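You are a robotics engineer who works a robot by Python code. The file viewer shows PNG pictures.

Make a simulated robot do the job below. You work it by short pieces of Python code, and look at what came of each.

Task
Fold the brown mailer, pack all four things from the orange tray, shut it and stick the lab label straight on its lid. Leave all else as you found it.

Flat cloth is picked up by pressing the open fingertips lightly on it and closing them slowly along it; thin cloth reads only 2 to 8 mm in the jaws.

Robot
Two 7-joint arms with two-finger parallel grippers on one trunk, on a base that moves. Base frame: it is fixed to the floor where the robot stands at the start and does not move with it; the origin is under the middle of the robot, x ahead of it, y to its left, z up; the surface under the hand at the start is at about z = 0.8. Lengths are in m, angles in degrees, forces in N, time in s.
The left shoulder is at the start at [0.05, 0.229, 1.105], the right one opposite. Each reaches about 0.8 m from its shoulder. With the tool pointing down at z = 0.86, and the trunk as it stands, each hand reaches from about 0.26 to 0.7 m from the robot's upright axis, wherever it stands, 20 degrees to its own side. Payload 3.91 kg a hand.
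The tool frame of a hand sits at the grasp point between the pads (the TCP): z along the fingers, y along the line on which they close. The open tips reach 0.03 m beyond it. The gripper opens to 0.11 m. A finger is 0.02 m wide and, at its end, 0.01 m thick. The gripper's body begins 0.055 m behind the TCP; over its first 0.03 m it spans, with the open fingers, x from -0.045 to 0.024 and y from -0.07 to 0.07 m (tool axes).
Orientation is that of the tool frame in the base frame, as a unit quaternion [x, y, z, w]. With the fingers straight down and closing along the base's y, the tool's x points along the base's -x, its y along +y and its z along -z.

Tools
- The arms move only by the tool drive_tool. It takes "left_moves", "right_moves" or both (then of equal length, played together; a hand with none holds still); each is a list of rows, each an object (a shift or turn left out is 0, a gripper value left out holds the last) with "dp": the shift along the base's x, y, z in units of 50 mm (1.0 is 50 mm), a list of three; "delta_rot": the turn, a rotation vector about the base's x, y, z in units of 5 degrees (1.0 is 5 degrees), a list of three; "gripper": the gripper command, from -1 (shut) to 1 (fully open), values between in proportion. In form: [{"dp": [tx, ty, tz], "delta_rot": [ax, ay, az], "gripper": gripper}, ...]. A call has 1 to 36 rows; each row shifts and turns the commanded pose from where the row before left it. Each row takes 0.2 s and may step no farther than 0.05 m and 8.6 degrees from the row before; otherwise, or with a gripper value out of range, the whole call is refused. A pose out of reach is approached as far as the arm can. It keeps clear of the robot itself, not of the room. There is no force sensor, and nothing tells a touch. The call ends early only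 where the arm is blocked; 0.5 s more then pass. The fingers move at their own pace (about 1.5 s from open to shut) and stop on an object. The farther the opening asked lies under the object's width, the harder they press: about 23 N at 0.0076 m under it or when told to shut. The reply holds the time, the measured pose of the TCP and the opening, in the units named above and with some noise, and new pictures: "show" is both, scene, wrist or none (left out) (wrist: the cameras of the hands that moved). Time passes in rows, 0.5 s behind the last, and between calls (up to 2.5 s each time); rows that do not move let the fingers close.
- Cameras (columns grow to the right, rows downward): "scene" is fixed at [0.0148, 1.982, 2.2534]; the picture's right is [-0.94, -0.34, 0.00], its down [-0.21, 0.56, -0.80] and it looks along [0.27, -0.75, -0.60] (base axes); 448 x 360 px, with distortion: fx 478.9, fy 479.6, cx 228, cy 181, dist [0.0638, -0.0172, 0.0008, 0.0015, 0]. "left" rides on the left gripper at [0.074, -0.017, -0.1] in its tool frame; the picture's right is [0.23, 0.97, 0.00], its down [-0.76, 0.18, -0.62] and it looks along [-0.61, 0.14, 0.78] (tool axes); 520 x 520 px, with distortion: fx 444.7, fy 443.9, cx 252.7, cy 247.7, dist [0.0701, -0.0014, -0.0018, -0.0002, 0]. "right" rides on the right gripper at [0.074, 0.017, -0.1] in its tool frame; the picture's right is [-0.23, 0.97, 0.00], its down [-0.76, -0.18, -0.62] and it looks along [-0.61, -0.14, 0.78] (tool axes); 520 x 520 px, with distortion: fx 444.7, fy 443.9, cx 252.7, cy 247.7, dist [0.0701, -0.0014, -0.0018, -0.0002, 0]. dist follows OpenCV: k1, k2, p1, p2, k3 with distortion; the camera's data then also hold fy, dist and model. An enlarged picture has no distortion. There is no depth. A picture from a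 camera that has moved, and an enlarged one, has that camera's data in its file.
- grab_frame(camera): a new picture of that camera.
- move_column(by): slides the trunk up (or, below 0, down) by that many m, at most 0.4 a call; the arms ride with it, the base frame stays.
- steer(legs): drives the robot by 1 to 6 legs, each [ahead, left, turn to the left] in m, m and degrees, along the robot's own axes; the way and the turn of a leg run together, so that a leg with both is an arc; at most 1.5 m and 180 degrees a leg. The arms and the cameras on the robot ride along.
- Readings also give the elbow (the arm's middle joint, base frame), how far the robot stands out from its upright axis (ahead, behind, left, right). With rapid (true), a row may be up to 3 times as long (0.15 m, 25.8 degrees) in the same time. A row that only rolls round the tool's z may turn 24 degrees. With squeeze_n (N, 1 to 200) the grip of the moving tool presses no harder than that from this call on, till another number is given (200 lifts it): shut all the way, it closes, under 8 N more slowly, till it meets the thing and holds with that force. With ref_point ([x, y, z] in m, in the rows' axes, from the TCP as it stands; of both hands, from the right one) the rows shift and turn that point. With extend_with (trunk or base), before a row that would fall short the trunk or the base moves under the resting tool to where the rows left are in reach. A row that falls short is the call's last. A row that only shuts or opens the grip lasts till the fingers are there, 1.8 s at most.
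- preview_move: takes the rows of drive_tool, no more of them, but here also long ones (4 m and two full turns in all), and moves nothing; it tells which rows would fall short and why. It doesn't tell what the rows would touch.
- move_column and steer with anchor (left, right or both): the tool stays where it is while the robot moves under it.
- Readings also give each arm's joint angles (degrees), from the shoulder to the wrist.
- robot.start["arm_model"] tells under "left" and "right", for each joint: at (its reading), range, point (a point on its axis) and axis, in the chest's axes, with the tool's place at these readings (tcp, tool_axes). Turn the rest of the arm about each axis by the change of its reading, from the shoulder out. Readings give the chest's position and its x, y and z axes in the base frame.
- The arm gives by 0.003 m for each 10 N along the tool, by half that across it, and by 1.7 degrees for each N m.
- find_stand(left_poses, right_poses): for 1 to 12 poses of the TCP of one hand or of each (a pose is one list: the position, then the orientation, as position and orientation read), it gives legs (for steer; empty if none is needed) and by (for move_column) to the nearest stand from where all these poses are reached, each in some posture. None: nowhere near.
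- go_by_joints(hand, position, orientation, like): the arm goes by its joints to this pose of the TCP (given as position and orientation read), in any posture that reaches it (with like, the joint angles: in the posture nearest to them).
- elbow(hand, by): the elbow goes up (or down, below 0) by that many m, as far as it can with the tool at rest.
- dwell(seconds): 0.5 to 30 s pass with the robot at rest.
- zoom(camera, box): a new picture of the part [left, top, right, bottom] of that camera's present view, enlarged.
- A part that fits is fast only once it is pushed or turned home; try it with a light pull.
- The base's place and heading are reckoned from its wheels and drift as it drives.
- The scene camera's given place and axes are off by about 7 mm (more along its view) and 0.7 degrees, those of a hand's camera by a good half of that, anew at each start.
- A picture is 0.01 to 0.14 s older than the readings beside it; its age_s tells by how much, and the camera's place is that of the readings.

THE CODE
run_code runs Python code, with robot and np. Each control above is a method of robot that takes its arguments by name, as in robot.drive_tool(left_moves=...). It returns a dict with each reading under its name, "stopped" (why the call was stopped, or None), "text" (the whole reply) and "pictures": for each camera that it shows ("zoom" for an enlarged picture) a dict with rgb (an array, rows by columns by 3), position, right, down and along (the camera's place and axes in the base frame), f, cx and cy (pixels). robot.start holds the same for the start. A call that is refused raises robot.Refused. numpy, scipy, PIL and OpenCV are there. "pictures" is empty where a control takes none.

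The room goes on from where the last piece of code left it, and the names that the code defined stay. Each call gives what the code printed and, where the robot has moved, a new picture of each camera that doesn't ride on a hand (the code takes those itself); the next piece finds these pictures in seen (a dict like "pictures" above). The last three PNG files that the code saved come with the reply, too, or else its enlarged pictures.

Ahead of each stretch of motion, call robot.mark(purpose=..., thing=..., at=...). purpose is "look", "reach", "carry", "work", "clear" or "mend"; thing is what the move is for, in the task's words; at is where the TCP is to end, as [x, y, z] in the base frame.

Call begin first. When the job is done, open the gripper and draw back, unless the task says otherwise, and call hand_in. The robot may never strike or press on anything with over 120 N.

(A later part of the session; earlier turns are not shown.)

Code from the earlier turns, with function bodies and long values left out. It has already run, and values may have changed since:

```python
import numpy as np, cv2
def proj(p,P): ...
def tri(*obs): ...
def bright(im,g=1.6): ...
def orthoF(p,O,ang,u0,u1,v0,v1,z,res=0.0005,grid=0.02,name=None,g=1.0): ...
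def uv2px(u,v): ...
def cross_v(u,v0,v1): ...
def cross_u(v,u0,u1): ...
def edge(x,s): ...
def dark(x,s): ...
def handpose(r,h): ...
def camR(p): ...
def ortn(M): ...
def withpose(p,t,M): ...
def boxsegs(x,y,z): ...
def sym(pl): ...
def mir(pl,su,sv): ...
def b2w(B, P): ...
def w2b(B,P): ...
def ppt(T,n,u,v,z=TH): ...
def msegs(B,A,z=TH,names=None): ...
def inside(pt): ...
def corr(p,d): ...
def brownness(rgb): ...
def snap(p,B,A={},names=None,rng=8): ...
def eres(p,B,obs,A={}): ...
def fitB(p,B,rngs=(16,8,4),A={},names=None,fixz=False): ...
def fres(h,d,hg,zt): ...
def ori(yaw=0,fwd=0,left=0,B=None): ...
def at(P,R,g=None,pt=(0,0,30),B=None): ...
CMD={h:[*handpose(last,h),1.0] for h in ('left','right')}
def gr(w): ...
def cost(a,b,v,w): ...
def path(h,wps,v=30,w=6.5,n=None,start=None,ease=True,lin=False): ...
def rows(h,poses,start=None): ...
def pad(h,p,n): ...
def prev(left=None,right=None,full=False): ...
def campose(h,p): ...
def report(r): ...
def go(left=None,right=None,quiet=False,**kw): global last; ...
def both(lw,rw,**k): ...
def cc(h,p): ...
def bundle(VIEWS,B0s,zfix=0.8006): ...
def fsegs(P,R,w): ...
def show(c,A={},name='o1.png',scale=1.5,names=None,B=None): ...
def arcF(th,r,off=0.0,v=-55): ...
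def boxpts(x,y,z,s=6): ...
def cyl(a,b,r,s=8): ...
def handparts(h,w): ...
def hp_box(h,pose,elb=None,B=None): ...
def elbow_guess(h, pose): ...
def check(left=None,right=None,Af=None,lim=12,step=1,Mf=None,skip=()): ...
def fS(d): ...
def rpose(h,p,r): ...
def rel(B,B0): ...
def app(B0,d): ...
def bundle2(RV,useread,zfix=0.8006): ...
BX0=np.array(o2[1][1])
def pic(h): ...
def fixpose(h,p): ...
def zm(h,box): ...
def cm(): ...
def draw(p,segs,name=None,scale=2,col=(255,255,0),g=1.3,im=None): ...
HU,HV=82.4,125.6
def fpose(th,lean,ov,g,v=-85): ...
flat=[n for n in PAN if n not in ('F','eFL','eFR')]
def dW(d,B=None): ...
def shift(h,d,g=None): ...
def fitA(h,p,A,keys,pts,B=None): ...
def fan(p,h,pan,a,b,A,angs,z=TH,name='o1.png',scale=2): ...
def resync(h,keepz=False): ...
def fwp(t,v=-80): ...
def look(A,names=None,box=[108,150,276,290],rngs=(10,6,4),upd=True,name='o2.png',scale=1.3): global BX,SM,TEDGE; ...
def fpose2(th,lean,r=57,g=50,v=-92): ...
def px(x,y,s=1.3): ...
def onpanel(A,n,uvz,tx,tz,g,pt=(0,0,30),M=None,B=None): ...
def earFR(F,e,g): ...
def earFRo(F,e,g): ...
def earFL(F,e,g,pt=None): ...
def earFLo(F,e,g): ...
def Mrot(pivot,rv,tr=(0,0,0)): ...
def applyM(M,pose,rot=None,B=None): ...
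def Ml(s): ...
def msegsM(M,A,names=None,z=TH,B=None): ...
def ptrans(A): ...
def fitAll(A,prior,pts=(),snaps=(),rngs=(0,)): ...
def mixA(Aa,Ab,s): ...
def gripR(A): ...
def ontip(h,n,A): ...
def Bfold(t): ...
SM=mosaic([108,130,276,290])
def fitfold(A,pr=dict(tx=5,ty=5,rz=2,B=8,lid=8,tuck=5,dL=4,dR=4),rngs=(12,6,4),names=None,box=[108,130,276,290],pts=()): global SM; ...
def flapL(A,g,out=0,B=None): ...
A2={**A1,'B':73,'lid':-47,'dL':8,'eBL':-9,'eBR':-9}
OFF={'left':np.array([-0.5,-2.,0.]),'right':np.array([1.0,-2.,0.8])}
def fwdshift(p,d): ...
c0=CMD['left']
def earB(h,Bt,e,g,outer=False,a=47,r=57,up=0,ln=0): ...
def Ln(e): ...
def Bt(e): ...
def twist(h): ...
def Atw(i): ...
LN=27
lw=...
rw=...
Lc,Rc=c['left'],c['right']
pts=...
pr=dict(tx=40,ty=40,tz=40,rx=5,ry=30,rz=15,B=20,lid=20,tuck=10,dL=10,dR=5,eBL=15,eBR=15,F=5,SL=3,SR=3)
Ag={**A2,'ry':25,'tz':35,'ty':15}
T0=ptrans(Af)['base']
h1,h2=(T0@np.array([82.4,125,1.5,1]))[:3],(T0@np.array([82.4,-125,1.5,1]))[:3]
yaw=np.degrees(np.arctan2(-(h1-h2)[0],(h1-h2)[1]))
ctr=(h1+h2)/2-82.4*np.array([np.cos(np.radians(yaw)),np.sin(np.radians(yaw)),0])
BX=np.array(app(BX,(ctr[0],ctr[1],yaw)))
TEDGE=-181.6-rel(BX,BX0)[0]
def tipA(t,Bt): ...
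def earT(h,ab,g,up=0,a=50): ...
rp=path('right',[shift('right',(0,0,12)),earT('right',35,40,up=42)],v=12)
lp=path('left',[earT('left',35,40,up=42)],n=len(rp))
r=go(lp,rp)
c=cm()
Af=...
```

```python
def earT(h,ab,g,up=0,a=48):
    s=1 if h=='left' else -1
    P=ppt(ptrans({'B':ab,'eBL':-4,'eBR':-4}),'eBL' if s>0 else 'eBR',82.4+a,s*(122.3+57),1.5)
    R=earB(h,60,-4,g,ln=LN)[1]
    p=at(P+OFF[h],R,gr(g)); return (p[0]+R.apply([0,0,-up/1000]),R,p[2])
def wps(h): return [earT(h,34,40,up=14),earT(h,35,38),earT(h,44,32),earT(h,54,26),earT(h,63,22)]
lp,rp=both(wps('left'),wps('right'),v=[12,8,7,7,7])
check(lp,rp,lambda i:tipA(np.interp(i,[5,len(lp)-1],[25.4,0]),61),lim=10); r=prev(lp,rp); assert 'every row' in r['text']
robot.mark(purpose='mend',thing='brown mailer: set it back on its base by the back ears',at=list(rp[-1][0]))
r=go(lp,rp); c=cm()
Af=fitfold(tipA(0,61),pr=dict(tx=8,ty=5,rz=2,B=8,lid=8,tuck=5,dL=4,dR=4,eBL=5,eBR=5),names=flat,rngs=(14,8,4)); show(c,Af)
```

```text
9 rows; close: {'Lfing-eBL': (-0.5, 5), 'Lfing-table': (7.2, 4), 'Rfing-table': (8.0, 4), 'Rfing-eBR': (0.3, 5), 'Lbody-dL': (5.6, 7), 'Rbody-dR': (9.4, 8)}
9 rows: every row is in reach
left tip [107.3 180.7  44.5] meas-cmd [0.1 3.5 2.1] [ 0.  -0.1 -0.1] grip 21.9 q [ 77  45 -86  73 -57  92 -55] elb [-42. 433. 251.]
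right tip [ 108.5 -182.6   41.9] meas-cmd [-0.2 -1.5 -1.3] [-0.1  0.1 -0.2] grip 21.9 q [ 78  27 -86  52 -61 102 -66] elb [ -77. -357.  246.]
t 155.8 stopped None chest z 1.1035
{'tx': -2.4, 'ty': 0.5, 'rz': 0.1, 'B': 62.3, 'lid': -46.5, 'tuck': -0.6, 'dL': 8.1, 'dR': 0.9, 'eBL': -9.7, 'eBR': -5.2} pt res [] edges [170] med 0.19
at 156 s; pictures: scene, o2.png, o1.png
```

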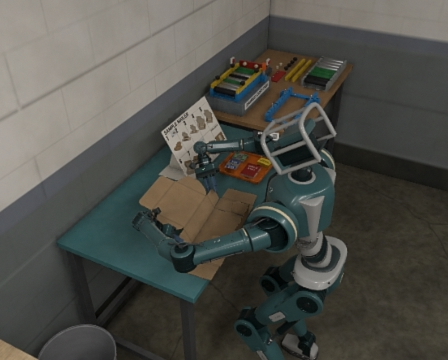

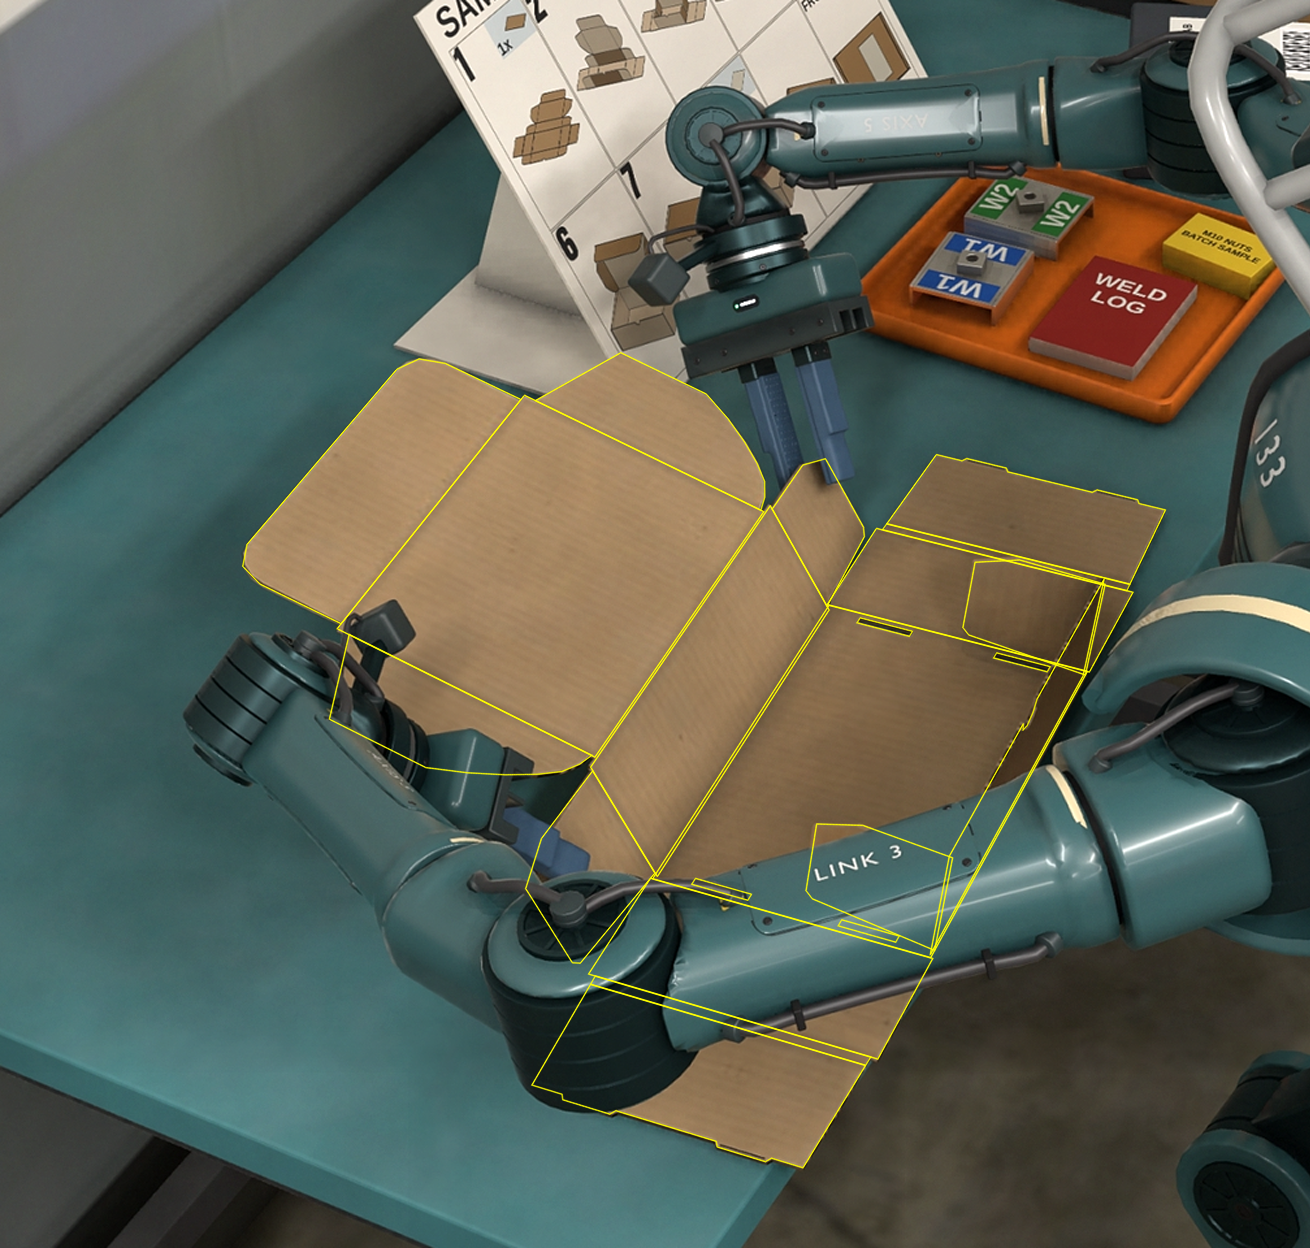

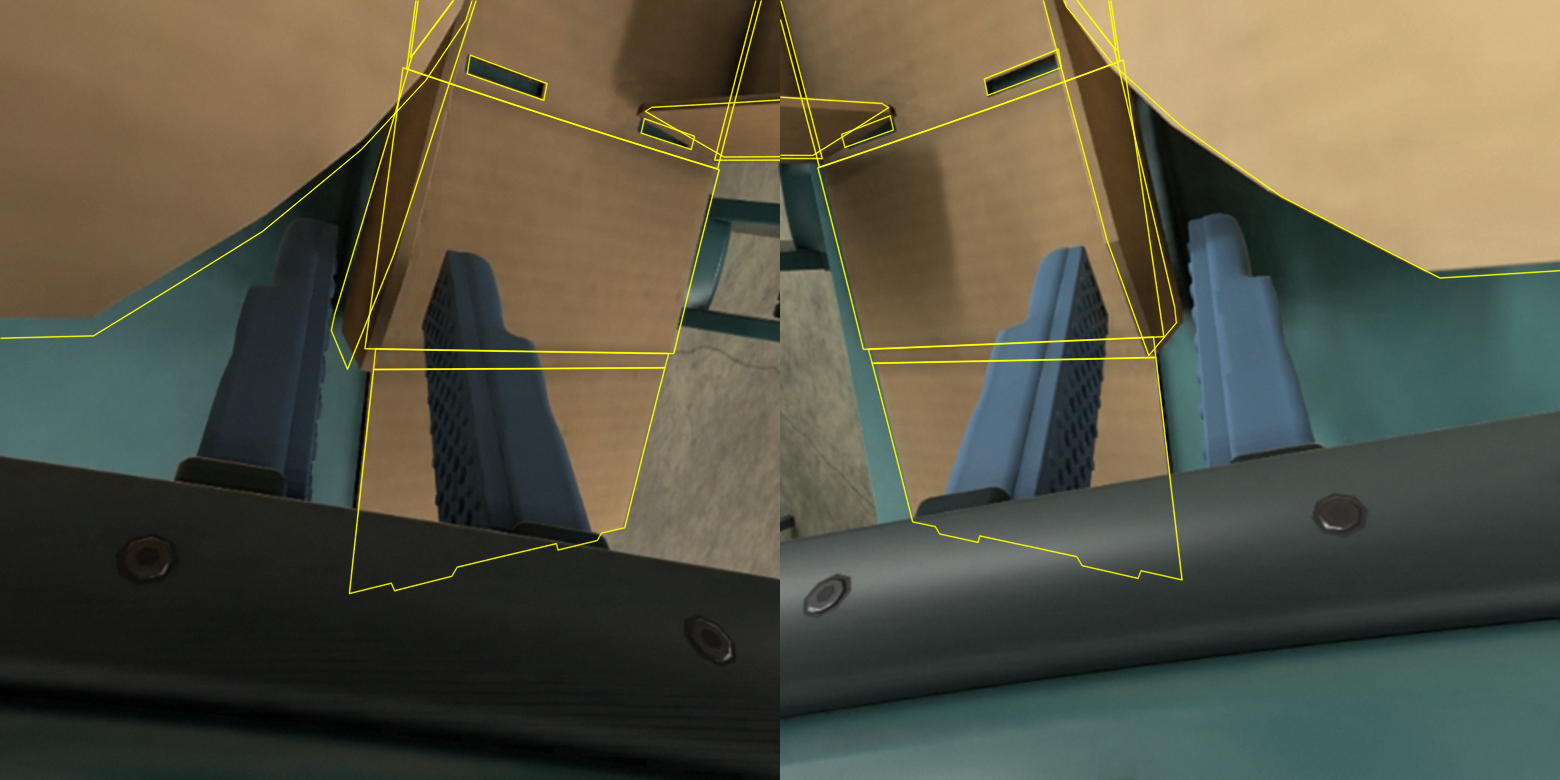

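```python
BX=np.array(app(BX,(-2.2,0.5,0.1)))
def earB(h,Bt,e,g,outer=False,a=47,r=57,up=0,ln=0,ex={}):
    s=1 if h=='left' else -1; n='eBL' if s>0 else 'eBR'; l=np.radians(ln)
    p=onpanel({**ex,'B':Bt,n:e},n,(82.4+a+up*np.cos(l),s*(122.3+r+up*np.sin(l)),0 if outer else 1.5),(np.sin(l),-s*np.cos(l),0),(-np.cos(l),-s*np.sin(l),0),g,pt=(0,-s*g/2,30) if outer else (0,0,30))
    return (p[0]+dW(OFF[h]),p[1],p[2])
OFF={'left':np.array([-0.3,-2.5,-1.]),'right':np.array([0.8,-0.5,1.0])}
MOVE=(45,-3,-5.4)
def Ex(e): s=np.clip((e+5)/110,0,1); s=s*s*(3-2*s); return {'tx':MOVE[0]*s,'ty':MOVE[1]*s,'rz':MOVE[2]*s}
def Ln(e): return np.interp(e,[15,120],[LN,0])
def Bt(e): return np.interp(e,[-5,70],[62,86])
es=[5,15,30,45,60,75,90,105,120,135,146,155]
def twist(h): 
    s0=earB(h,62,-5,0,ln=LN); return [earB(h,62,-5,20,ln=LN),s0]+path(h,[earB(h,Bt(e),e,0,ln=Ln(e),ex=Ex(e)) for e in es],v=12,w=8.3,start=s0)
tl,tr=twist('left'),twist('right'); print(len(tl),len(tr))
def Atw(i): e=np.interp(i,[1.5,len(tl)-1.5],[-5,155]); return {**A2,**Ex(e),'B':Bt(e),'eBL':e,'eBR':e}
check(tl,tr,Atw,lim=20,skip=('eBL','eBR')); r=prev(tl,tr); assert 'every row' in r['text']
robot.mark(purpose='work',thing='brown mailer: fold both back ears in',at=list(tr[-1][0]))
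r=go(tl,tr,squeeze_n=12); c=cm(); BX=np.array(app(BX,MOVE)); TEDGE=-181.6-rel(BX,BX0)[0]
A={**A2,'B':86,'eBL':155,'eBR':155}
Af=fitfold(A,pr=dict(tx=8,ty=5,rz=2,B=4,lid=8,tuck=5,dL=4,dR=4),rngs=(14,8,4)); show(c,Af)
```

```text
23 24
24 rows; close: {'Lbody-dL': (5.8, 1), 'Rbody-dR': (6.7, 1), 'Lfing-B': (4.4, 23), 'Lfing-lid': (4.4, 22), 'Lbody-lid': (8.2, 23), 'Rfing-B': (3.7, 23), 'Rfing-lid': (3.7, 23), 'Rbody-lid': (9.3, 23)}
24 rows: every row is in reach
left tip [112.1  59.6  48.5] meas-cmd [-0.6  0.6 -0.6] [-0.1 -0.1 -0.5] grip 2.8 q [ 88  25 -94  90 -88  87 129] elb [ 11. 332. 294.]
right tip [ 98.4 -74.   50.1] meas-cmd [-2.2  5.8 -1. ] [-0.3 -0.3  0.1] grip 2.6 q [ 88  20 -94  87 -88  87 130] elb [ -53. -326.  296.]
t 161.6 stopped None chest z 1.1045
{'tx': 2.9, 'ty': 0.5, 'rz': -0.2, 'B': 85.3, 'lid': -46.2, 'tuck': 2.1, 'dL': 9.2, 'dR': 1.1} pt res [] edges [161] med 0.14
at 162 s; pictures: scene, o2.png, o1.png
```

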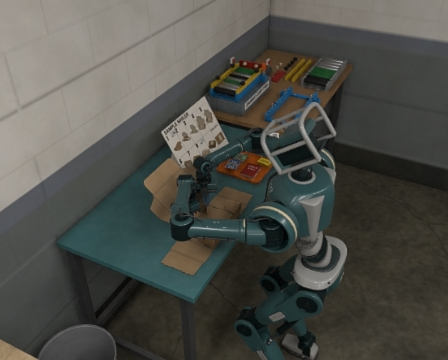

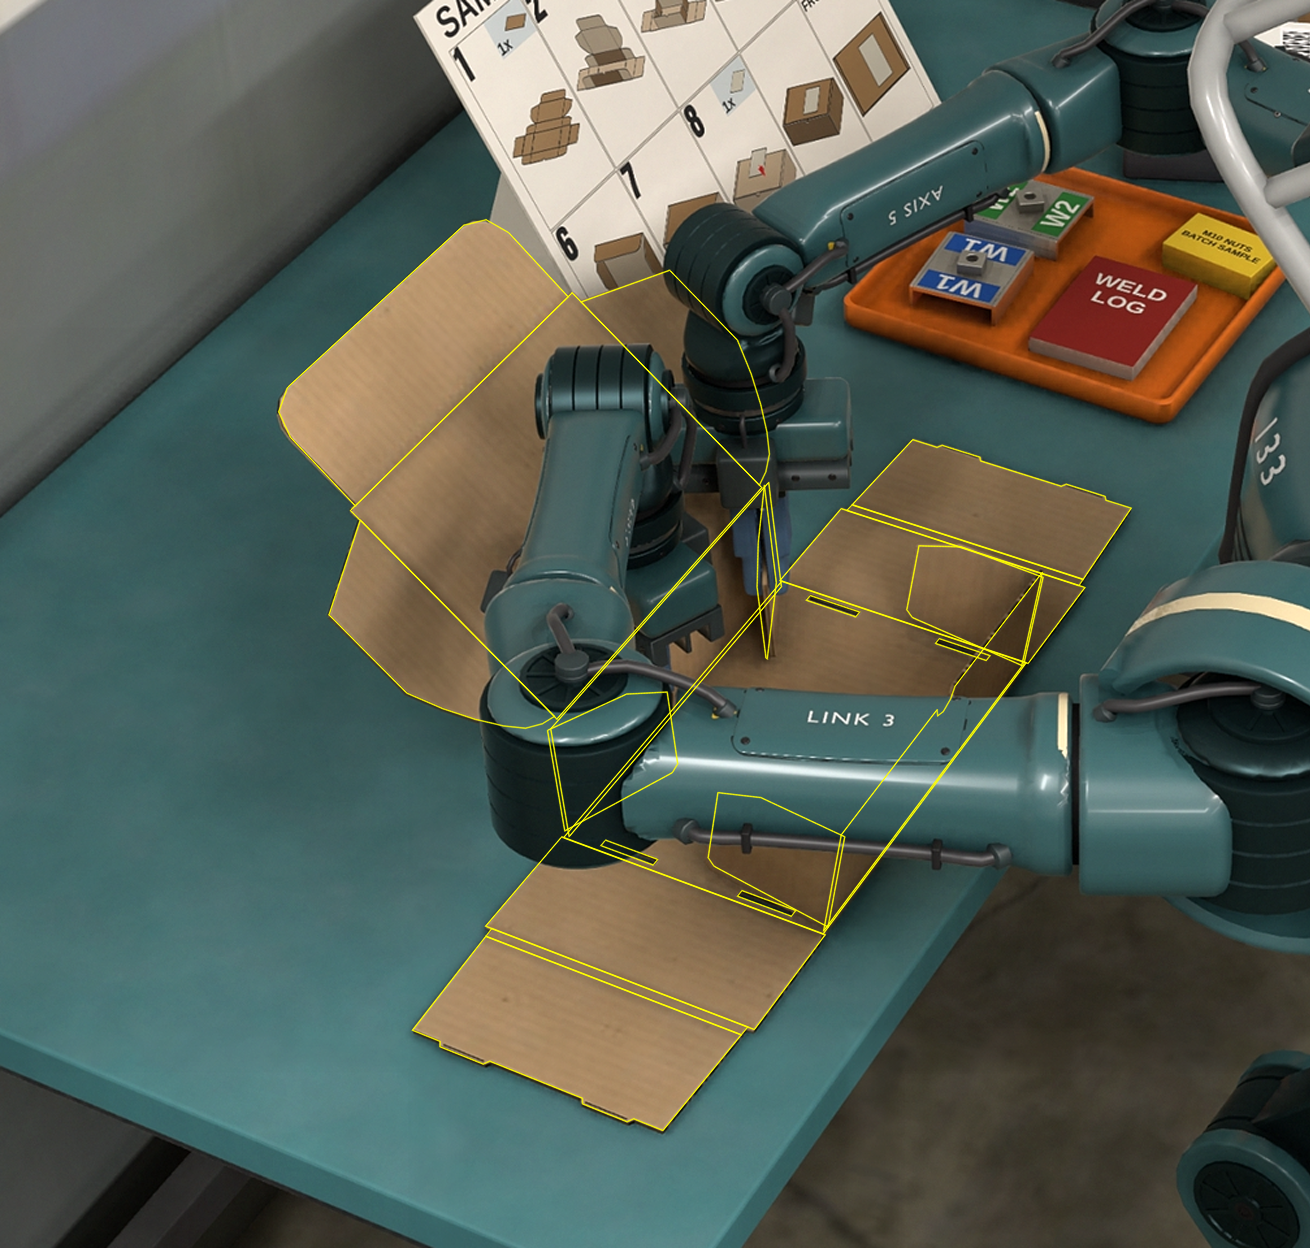

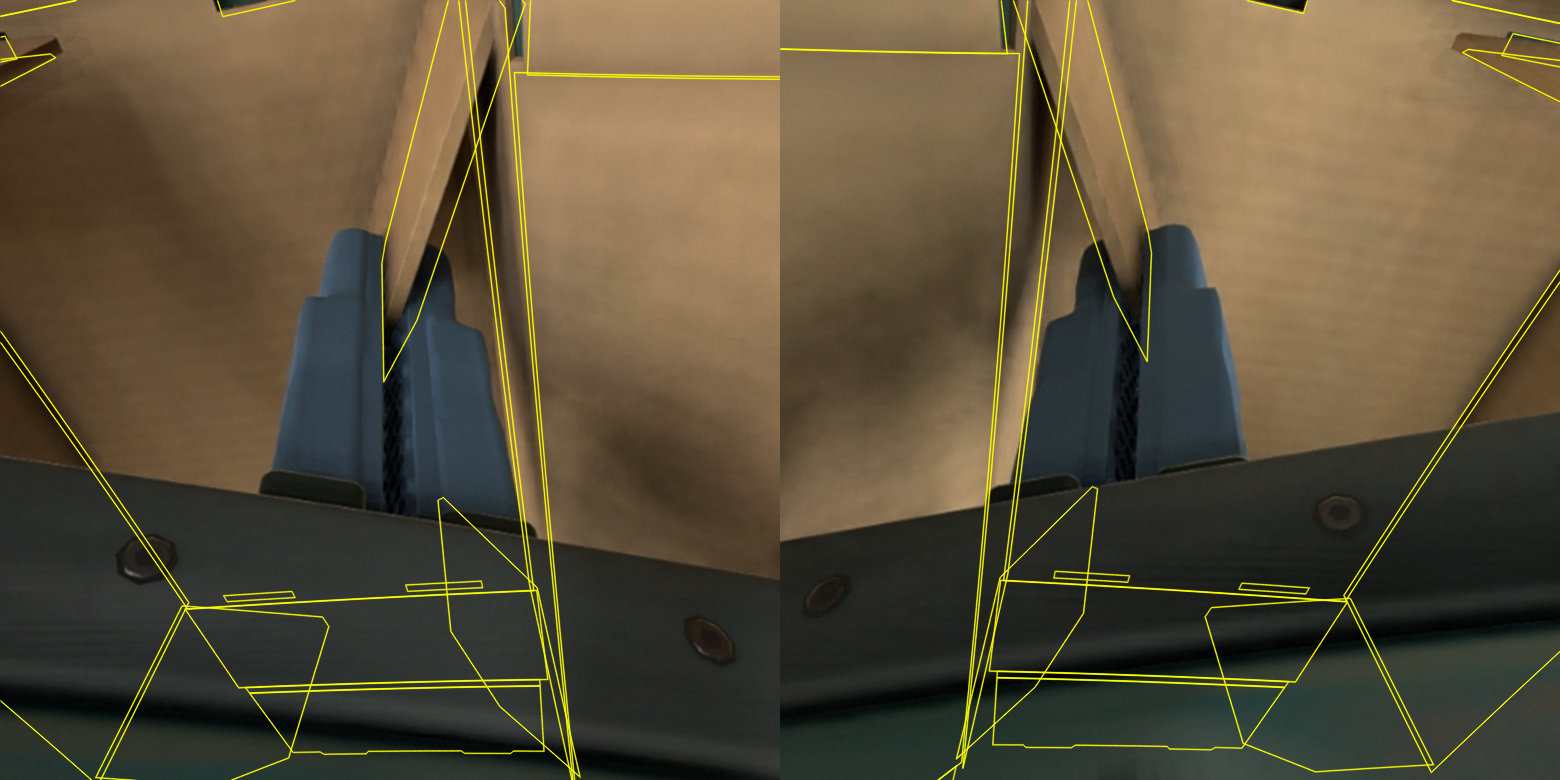

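```python
robot.mark(purpose='work',thing='brown mailer: set the creases of the back ears',at=list(CMD['right'][0]))
last=robot.dwell(seconds=8)
BX=np.array(app(BX,(Af['tx'],Af['ty'],Af['rz']))); TEDGE=-181.6-rel(BX,BX0)[0]; print(rel(BX,BX0),TEDGE)
A3={'F':82,'eFL':92,'eFR':92,'B':88,'lid':-46,'dL':9,'eBL':91,'eBR':90}
for h,n in (('left','eBL'),('right','eBR')): print(h,ontip(h,n,{**A3,'B':85.3,'eBL':154,'eBR':154}))
OFF={'left':np.array([0.,-2.,-0.5]),'right':np.array([1.0,-2.,1.0])}
def rollA(rho,s=1):
    M=Mrot((0,-s*HV,0),(s*rho,0,0)); return {'rx':s*rho,'ty':M[1,3],'tz':M[2,3],('SR' if s>0 else 'SL'):rho}
def side(h,al,be,d,lam,w=None,rho=0,gap=0,dP=False,u=0,yaw=180):
    """leading finger on the inner wall, d mm from its crease; w=None: trailing pad on the outer wall"""
    s=1 if h=='left' else -1; n='L' if s>0 else 'R'
    T=ptrans({**rollA(rho,s),'S'+n:al,'T'+n:be/2,'I'+n:be/2}); k=np.radians(180-(al+be+rho)-lam)
    off=max(0,9*np.sin(k)); dp=d if dP else d-9*np.cos(k)
    P=ppt(T,'I'+n,u,s*(210.4+dp),-off-gap)
    if w is None: w=(HV+1.5-s*P[1])/np.cos(np.radians(lam))
    R=ori(yaw=yaw,left=-s*lam); sy=s if yaw==180 else -s
    return at(P+OFF[h],R,gr(w),pt=(0,sy*w/2,30))
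back=(140,122,105,90)
rp=path('right',[earB('right',np.interp(e,[90,155],[88.5,86]),e,0) for e in back],v=14,w=8.3)
lp=path('left',[earB('left',np.interp(e,[90,155],[88.5,86]),e,g,outer=True) for e,g in ((140,3),(122,8),(103,16),(84,24))],n=len(rp))
ins=side('left',0,0,7,72,0,rho=13,gap=16); out=(ins[0]+ins[1].apply([0,0,-.090]),ins[1],ins[2])
print([w2b(BX,p[0]+p[1].apply([0,0,.03])).round() for p in (out,ins)])
lp2=path('left',[at((28,128,100),ori(yaw=176,left=-5),gr(22)),at((14,235,118),ori(yaw=180,left=-40),gr(6)),at((2,305,92),ori(yaw=180,left=-66),-1),(out[0]+dW((0,8,-18)),out[1],-1)],v=28,w=8,start=lp[-1])
def holdR(rho,Bt=88.5): return earB('right',Bt,90,0,ex=rollA(rho))
rp2=[rp[-1]]*(len(lp2)-4)+path('right',[holdR(6.5),holdR(13)],n=5,start=rp[-1])
n1=len(lp)
def Ai(i): return {**A3,**rollA(np.interp(i,[len(lp2)-4.5,len(lp2)],[0,13]))}
check(lp2,rp2,Ai,lim=15); prev(lp+lp2,rp+rp2)
st=[(42,12,7,68),(55,16,7,58),(68,20,7,50),(80,23,7,44),(90,26,7,40)]
ph2=[side('left',90,38,20,40,30),side('left',90,52,36,40,54),side('left',90,66,38,36,dP=True),side('left',90,90,45,24,dP=True),side('left',90,135,47,5,dP=True),side('left',90,180,45,0,dP=True)]
allw=[ins]+[side('left',a,b,d,l,0) for a,b,d,l in st]+ph2
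prev(lp[-1:]+lp2[2::3]+allw)
for p in allw: print(w2b(BX,p[0]+p[1].apply([0,0,.03])).round(),round((p[2]+1)*55,1))
```

```text
(np.float64(-44.273822860033704), np.float64(4.957271546495684), np.float64(-0.1299220765516882)) -137.3261771399663
left [127.1 183.1  -0.3]
right [ 128.6 -185.8    0.6]
[array([  0., 299.,  80.]), array([  0., 213.,  53.])]
13 rows; close: {'Lfing-eBL': (5.0, 0), 'Rfing-eBR': (-1.1, 11)}
22 rows: every row is in reach
17 rows: every row is in reach
[  0. 213.  53.] 0.0
[  0. 195.  55.] 0.0
[  0. 180.  69.] 0.0
[  0. 162.  80.] 0.0
[  0. 143.  86.] 0.0
[  0. 127.  87.] 0.0
[ -0. 129.  87.] 30.0
[  0. 121.  86.] 54.0
[  0. 106.  87.] 48.4
[ -0. 100.  74.] 55.9
[ -0. 104.  48.] 42.0
[ -0. 120.  34.] 9.5
at 170 s; pictures: scene
```

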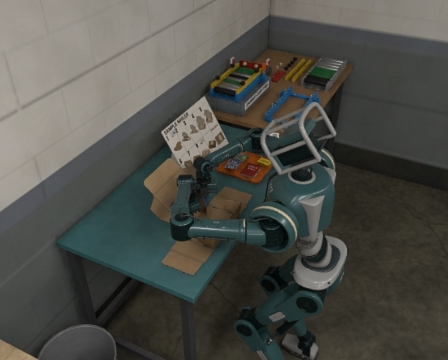

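```python
OFF['right']=np.array([1.0,-3.,1.0])
def Bk(e): return np.interp(e,[90,155],[88.5,86])
rp=path('right',[earB('right',Bk(e),e,g,outer=True,a=a,r=rr) for e,g,a,rr in ((140,7,45,62),(122,7,39,58),(105,7,33,54),(90,3,28,52))],v=14,w=8.3)
lp=path('left',[earB('left',Bk(e),e,0,a=45.5,r=60.5) for e in (140,122,105,91)],n=len(rp))
def holdR(rho,Bt=88.5): return earB('right',Bt,90,0,ex=rollA(rho),a=28,r=52)
rp+=[holdR(0)]; lp+=[lp[-1]]
robot.mark(purpose='work',thing='brown mailer: back ears square',at=list(rp[-1][0]))
r=go(lp,rp)
r=go(None,[holdR(0)],squeeze_n=200,quiet=True)
r=go([(lp[-1][0],lp[-1][1],gr(24))],None,squeeze_n=200); c=cm()
Af=fitfold(A3,pr=dict(tx=8,ty=5,rz=2,B=4,lid=8,tuck=5,dL=4,dR=4),rngs=(14,8,4)); show(c,Af)
```

```text
left tip [ 24.1 122.   49.1] meas-cmd [1.1 2.6 1. ] [ 0.3  0.2 -0.1] grip 2.6 q [ 90  37 -96 104 -90  85  69] elb [-102.  388.  304.]
right tip [  31.7 -123.7   30.7] meas-cmd [-0.4  1.7 -1.1] [-0.1 -0.  -0.1] grip 2.4 q [ 87  33 -96 100 -92  84  68] elb [ -94. -391.  290.]
t 172.6 stopped None chest z 1.1063
left tip [ 24.4 121.7  48. ] meas-cmd [ 1.3  2.5 -0.1] [ 0.1  0.1 -0. ] grip 23.8 q [ 90  38 -96 105 -90  84  68] elb [-101.  390.  302.]
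right tip [  31.7 -123.9   30.4] meas-cmd [-0.4  1.5 -1.4] [-0.1  0.1  0.1] grip 2.3 q [ 87  33 -96 100 -92  84  68] elb [ -94. -391.  291.]
t 173.9 stopped None chest z 1.1063
{'tx': 4.8, 'ty': -2.8, 'rz': 1.4, 'B': 87.9, 'lid': -46.1, 'tuck': 1.6, 'dL': 8.9, 'dR': 2.4} pt res [] edges [132] med 0.12
at 174 s; pictures: scene, o2.png, o1.png
```

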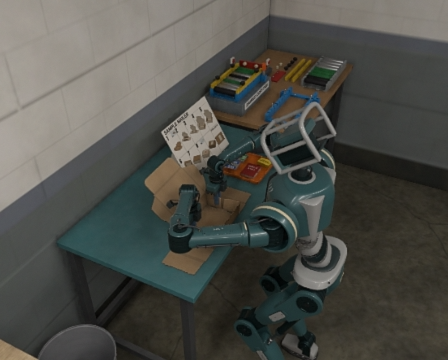

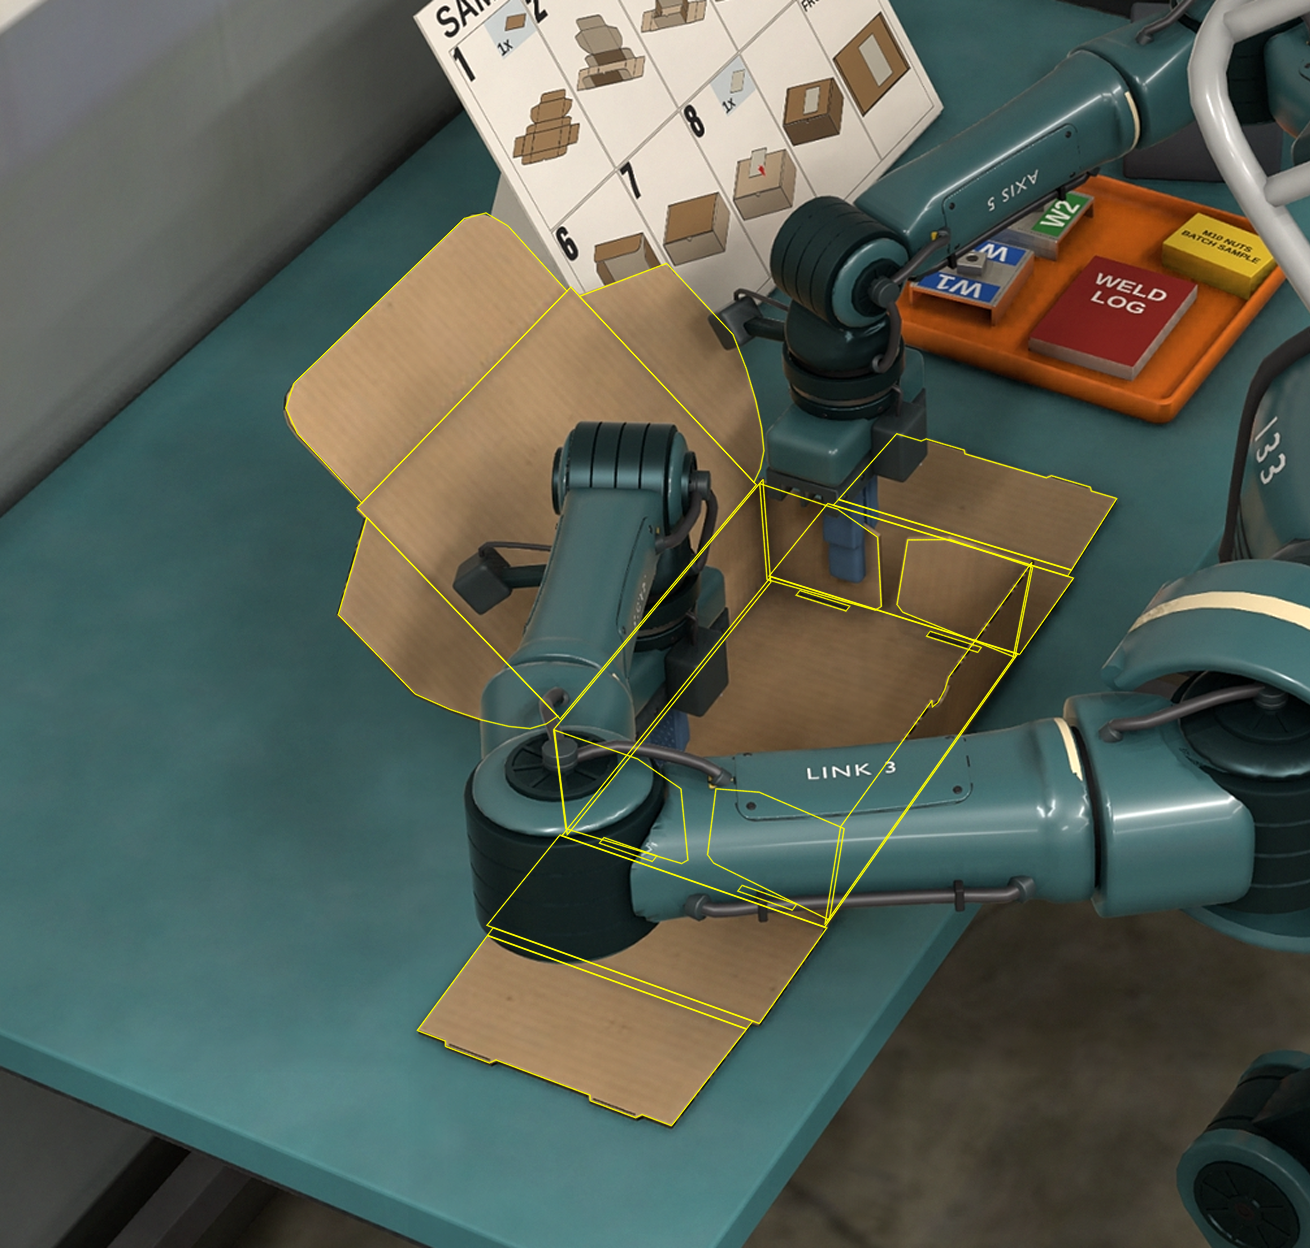

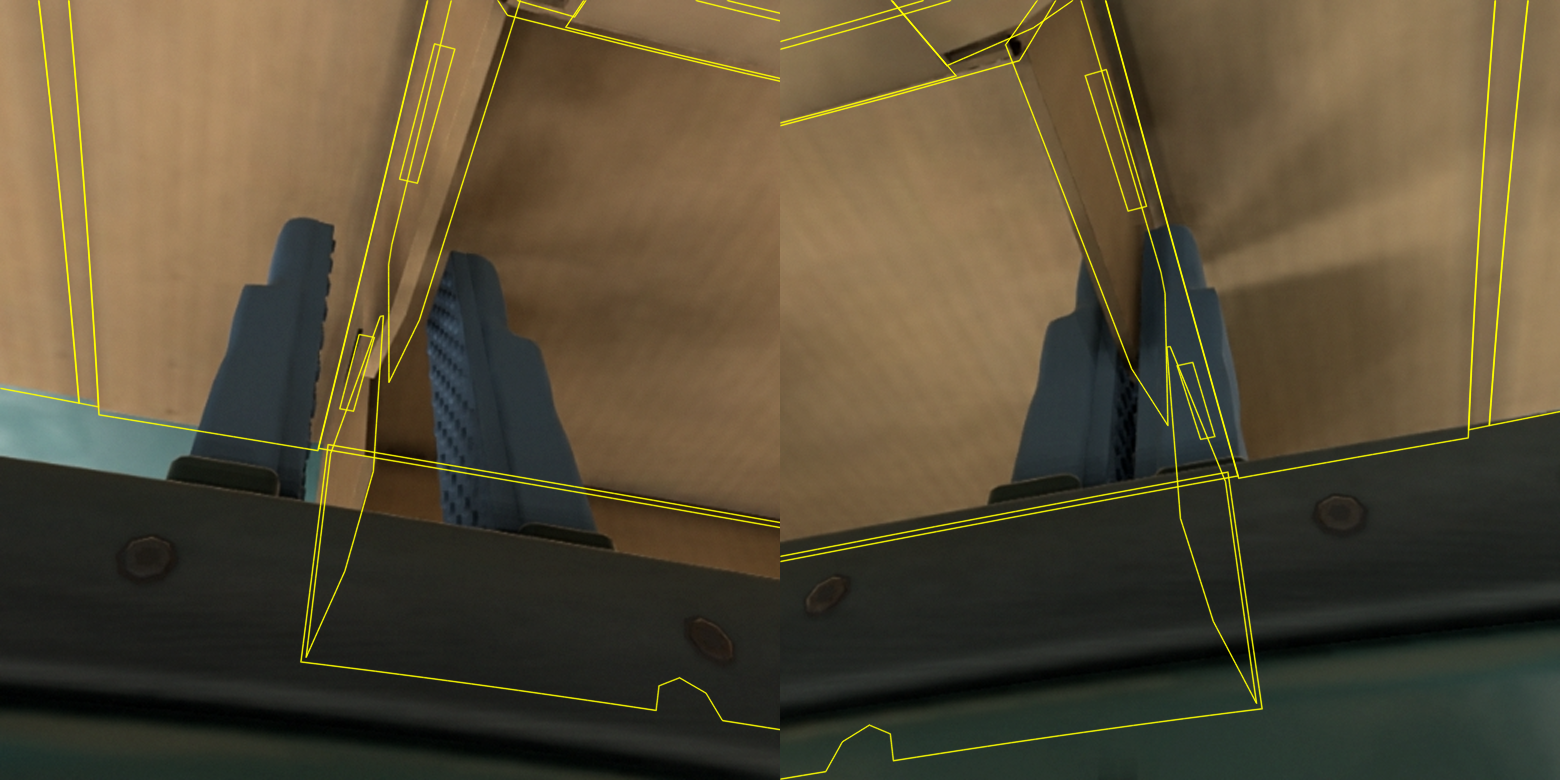

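```python
import inspect
print('BX before',BX,'Af',Af)
print('CMD',{h:(np.round(CMD[h][0],4),np.round(CMD[h][1].as_quat(),3),CMD[h][2]) for h in CMD})
print('OFF',OFF)
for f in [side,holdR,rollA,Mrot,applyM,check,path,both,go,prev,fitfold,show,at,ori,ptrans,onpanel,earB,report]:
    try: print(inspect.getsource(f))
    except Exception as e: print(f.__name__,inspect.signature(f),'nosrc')
```

```text
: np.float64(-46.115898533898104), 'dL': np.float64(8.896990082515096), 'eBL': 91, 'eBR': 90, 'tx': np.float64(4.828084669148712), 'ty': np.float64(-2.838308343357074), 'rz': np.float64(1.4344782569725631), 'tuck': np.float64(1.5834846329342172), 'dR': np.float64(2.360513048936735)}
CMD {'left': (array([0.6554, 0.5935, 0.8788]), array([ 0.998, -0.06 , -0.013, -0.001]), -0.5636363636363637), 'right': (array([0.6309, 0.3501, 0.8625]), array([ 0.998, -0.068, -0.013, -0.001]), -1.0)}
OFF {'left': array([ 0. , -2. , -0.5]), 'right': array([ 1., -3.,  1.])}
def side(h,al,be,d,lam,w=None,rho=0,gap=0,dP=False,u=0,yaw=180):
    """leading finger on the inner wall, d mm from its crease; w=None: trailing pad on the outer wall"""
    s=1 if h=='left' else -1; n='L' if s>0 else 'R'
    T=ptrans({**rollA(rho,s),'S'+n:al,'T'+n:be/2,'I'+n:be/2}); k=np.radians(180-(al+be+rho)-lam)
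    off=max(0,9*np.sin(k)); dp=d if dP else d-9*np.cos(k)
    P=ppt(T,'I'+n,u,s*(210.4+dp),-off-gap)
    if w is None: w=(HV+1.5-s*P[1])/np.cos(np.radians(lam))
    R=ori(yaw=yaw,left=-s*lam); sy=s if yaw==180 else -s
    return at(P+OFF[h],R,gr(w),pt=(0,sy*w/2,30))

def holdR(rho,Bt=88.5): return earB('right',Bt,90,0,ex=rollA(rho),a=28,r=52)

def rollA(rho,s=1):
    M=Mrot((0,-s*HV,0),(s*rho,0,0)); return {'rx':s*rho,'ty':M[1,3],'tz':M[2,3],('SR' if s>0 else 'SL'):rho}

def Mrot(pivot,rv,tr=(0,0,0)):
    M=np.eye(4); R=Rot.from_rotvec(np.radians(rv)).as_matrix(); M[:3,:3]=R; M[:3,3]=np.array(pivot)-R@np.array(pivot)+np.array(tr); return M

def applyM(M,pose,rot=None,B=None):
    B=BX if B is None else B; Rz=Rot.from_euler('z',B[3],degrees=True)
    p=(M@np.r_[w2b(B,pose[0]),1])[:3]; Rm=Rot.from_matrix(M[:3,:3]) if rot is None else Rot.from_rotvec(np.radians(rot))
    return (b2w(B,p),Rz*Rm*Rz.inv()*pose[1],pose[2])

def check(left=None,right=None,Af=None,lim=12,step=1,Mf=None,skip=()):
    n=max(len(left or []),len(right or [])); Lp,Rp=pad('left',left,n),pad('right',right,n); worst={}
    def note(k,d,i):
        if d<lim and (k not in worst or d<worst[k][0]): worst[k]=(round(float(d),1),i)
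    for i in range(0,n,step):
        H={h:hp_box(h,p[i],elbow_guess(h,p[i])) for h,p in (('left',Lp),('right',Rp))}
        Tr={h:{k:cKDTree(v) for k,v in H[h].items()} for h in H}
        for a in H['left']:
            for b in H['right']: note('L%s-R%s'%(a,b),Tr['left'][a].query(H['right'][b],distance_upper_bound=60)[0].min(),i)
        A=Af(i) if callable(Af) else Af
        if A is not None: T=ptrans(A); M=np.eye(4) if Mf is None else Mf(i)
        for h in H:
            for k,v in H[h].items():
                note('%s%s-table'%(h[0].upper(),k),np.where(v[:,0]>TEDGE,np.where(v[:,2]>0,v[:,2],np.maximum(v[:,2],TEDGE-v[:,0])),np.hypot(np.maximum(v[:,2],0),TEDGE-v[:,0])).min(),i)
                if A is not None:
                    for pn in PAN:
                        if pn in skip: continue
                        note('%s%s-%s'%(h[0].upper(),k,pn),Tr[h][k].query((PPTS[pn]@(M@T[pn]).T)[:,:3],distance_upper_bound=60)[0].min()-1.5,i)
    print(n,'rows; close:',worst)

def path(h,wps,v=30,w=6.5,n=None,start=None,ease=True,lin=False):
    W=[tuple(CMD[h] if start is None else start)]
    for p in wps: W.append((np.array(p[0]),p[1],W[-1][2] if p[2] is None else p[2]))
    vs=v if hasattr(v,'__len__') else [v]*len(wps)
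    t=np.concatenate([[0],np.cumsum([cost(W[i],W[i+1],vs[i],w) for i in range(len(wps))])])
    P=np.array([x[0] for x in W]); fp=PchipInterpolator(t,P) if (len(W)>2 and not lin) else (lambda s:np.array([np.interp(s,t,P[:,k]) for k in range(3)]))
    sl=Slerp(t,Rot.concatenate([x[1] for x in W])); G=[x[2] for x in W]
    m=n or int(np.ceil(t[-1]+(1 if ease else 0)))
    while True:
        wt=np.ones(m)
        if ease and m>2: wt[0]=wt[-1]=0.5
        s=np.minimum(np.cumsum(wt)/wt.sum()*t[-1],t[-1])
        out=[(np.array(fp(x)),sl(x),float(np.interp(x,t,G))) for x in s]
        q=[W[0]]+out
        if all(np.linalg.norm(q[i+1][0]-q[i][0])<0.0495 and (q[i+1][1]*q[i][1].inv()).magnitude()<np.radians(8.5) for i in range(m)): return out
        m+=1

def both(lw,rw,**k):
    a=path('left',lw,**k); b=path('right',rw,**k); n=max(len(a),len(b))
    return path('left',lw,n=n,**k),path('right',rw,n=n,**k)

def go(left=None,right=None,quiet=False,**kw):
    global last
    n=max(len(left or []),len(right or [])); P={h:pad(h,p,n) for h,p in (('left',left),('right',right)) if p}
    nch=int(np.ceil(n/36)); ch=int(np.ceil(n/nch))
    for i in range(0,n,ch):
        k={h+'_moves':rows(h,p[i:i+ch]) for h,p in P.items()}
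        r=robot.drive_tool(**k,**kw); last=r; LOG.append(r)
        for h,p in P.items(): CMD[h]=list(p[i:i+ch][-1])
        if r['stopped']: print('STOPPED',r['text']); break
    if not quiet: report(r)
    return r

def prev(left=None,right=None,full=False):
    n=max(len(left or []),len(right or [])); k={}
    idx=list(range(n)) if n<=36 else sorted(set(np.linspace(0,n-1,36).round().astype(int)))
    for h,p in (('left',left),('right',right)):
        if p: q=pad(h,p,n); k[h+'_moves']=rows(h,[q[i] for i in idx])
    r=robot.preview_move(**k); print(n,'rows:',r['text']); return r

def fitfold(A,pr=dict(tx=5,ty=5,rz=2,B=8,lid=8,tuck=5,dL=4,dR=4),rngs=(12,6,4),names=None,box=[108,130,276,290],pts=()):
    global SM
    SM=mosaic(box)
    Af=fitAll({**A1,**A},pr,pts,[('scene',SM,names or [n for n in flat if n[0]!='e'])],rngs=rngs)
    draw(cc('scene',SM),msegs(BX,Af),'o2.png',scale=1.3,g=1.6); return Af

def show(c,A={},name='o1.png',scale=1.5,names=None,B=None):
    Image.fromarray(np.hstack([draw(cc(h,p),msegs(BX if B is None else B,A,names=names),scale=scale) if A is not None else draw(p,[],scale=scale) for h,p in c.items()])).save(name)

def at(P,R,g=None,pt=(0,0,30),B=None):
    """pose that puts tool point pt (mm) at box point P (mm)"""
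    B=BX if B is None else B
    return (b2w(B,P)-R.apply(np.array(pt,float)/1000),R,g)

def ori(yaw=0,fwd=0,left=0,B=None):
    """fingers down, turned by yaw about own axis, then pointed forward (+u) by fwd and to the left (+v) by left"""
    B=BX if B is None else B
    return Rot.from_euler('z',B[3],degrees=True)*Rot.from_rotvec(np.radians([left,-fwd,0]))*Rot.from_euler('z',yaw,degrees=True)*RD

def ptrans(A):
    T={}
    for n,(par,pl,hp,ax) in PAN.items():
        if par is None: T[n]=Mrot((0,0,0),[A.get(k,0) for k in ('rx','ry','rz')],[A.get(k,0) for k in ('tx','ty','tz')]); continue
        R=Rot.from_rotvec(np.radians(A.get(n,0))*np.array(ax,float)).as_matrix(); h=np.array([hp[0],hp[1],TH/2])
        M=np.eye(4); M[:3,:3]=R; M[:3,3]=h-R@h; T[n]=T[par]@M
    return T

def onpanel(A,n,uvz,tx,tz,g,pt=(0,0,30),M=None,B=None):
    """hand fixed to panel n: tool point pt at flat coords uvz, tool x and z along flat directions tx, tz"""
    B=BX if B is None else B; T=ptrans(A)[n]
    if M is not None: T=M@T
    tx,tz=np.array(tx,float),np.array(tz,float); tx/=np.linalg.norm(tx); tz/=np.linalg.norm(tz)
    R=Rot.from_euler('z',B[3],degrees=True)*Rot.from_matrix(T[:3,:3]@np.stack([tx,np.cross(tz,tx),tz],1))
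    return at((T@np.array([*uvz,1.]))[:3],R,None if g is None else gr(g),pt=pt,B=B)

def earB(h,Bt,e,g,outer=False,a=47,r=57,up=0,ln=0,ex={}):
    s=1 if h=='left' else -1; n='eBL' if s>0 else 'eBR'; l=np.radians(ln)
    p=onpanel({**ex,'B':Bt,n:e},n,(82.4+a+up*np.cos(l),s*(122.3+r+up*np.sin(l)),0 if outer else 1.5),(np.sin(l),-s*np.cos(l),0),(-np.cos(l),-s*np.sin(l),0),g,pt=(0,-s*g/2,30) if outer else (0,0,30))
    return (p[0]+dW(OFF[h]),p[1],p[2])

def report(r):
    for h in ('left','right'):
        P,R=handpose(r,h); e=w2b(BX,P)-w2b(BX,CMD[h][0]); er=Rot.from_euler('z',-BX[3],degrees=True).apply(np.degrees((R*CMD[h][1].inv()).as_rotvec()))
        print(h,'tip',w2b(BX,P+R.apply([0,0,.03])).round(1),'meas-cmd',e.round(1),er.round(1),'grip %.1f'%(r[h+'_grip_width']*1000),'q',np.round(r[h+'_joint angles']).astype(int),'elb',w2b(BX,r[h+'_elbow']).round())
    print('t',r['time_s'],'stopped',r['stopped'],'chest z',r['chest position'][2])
at 174 s; pictures: none, as the robot has not moved
```

```python
BXold=BX.copy()
print(BX)
BX=np.array(app(BX,(Af['tx'],Af['ty'],Af['rz']))); TEDGE=-181.6-rel(BX,BX0)[0]
print(BX,TEDGE)
c={'left':pic('left'),'right':pic('right')}
show(c,A3,scale=1.4)
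Af=fitfold(A3); print({k:round(float(v),1) for k,v in Af.items()})
report(last)
```

```text
[ 0.6154  0.4787  0.8007 -7.8512]
[ 0.6198  0.4752  0.8007 -6.4168] -142.14781334476396
{'tx': 0.0, 'ty': 0.0, 'rz': 0.0, 'B': 87.9, 'lid': -46.1, 'tuck': 1.6, 'dL': 8.9, 'dR': 2.4} pt res [] edges [131] med 0.11
{'F': 82.0, 'eFL': 92.0, 'eFR': 92.0, 'B': 87.9, 'lid': -46.1, 'dL': 8.9, 'eBL': 91.0, 'eBR': 90.0, 'tx': 0.0, 'ty': 0.0, 'rz': 0.0, 'tuck': 1.6, 'dR': 2.4}
left tip [ 22.7 124.   48. ] meas-cmd [ 1.4  2.4 -0.1] [ 0.1  0.1 -0. ] grip 23.8 q [ 90  38 -96 105 -90  84  68] elb [-96. 395. 302.]
right tip [  23.8 -121.7   30.4] meas-cmd [-0.3  1.5 -1.4] [-0.1  0.1  0.1] grip 2.3 q [ 87  33 -96 100 -92  84  68] elb [-109. -385.  291.]
t 173.9 stopped None chest z 1.1063
at 174 s; pictures: o1.png, o2.png
```

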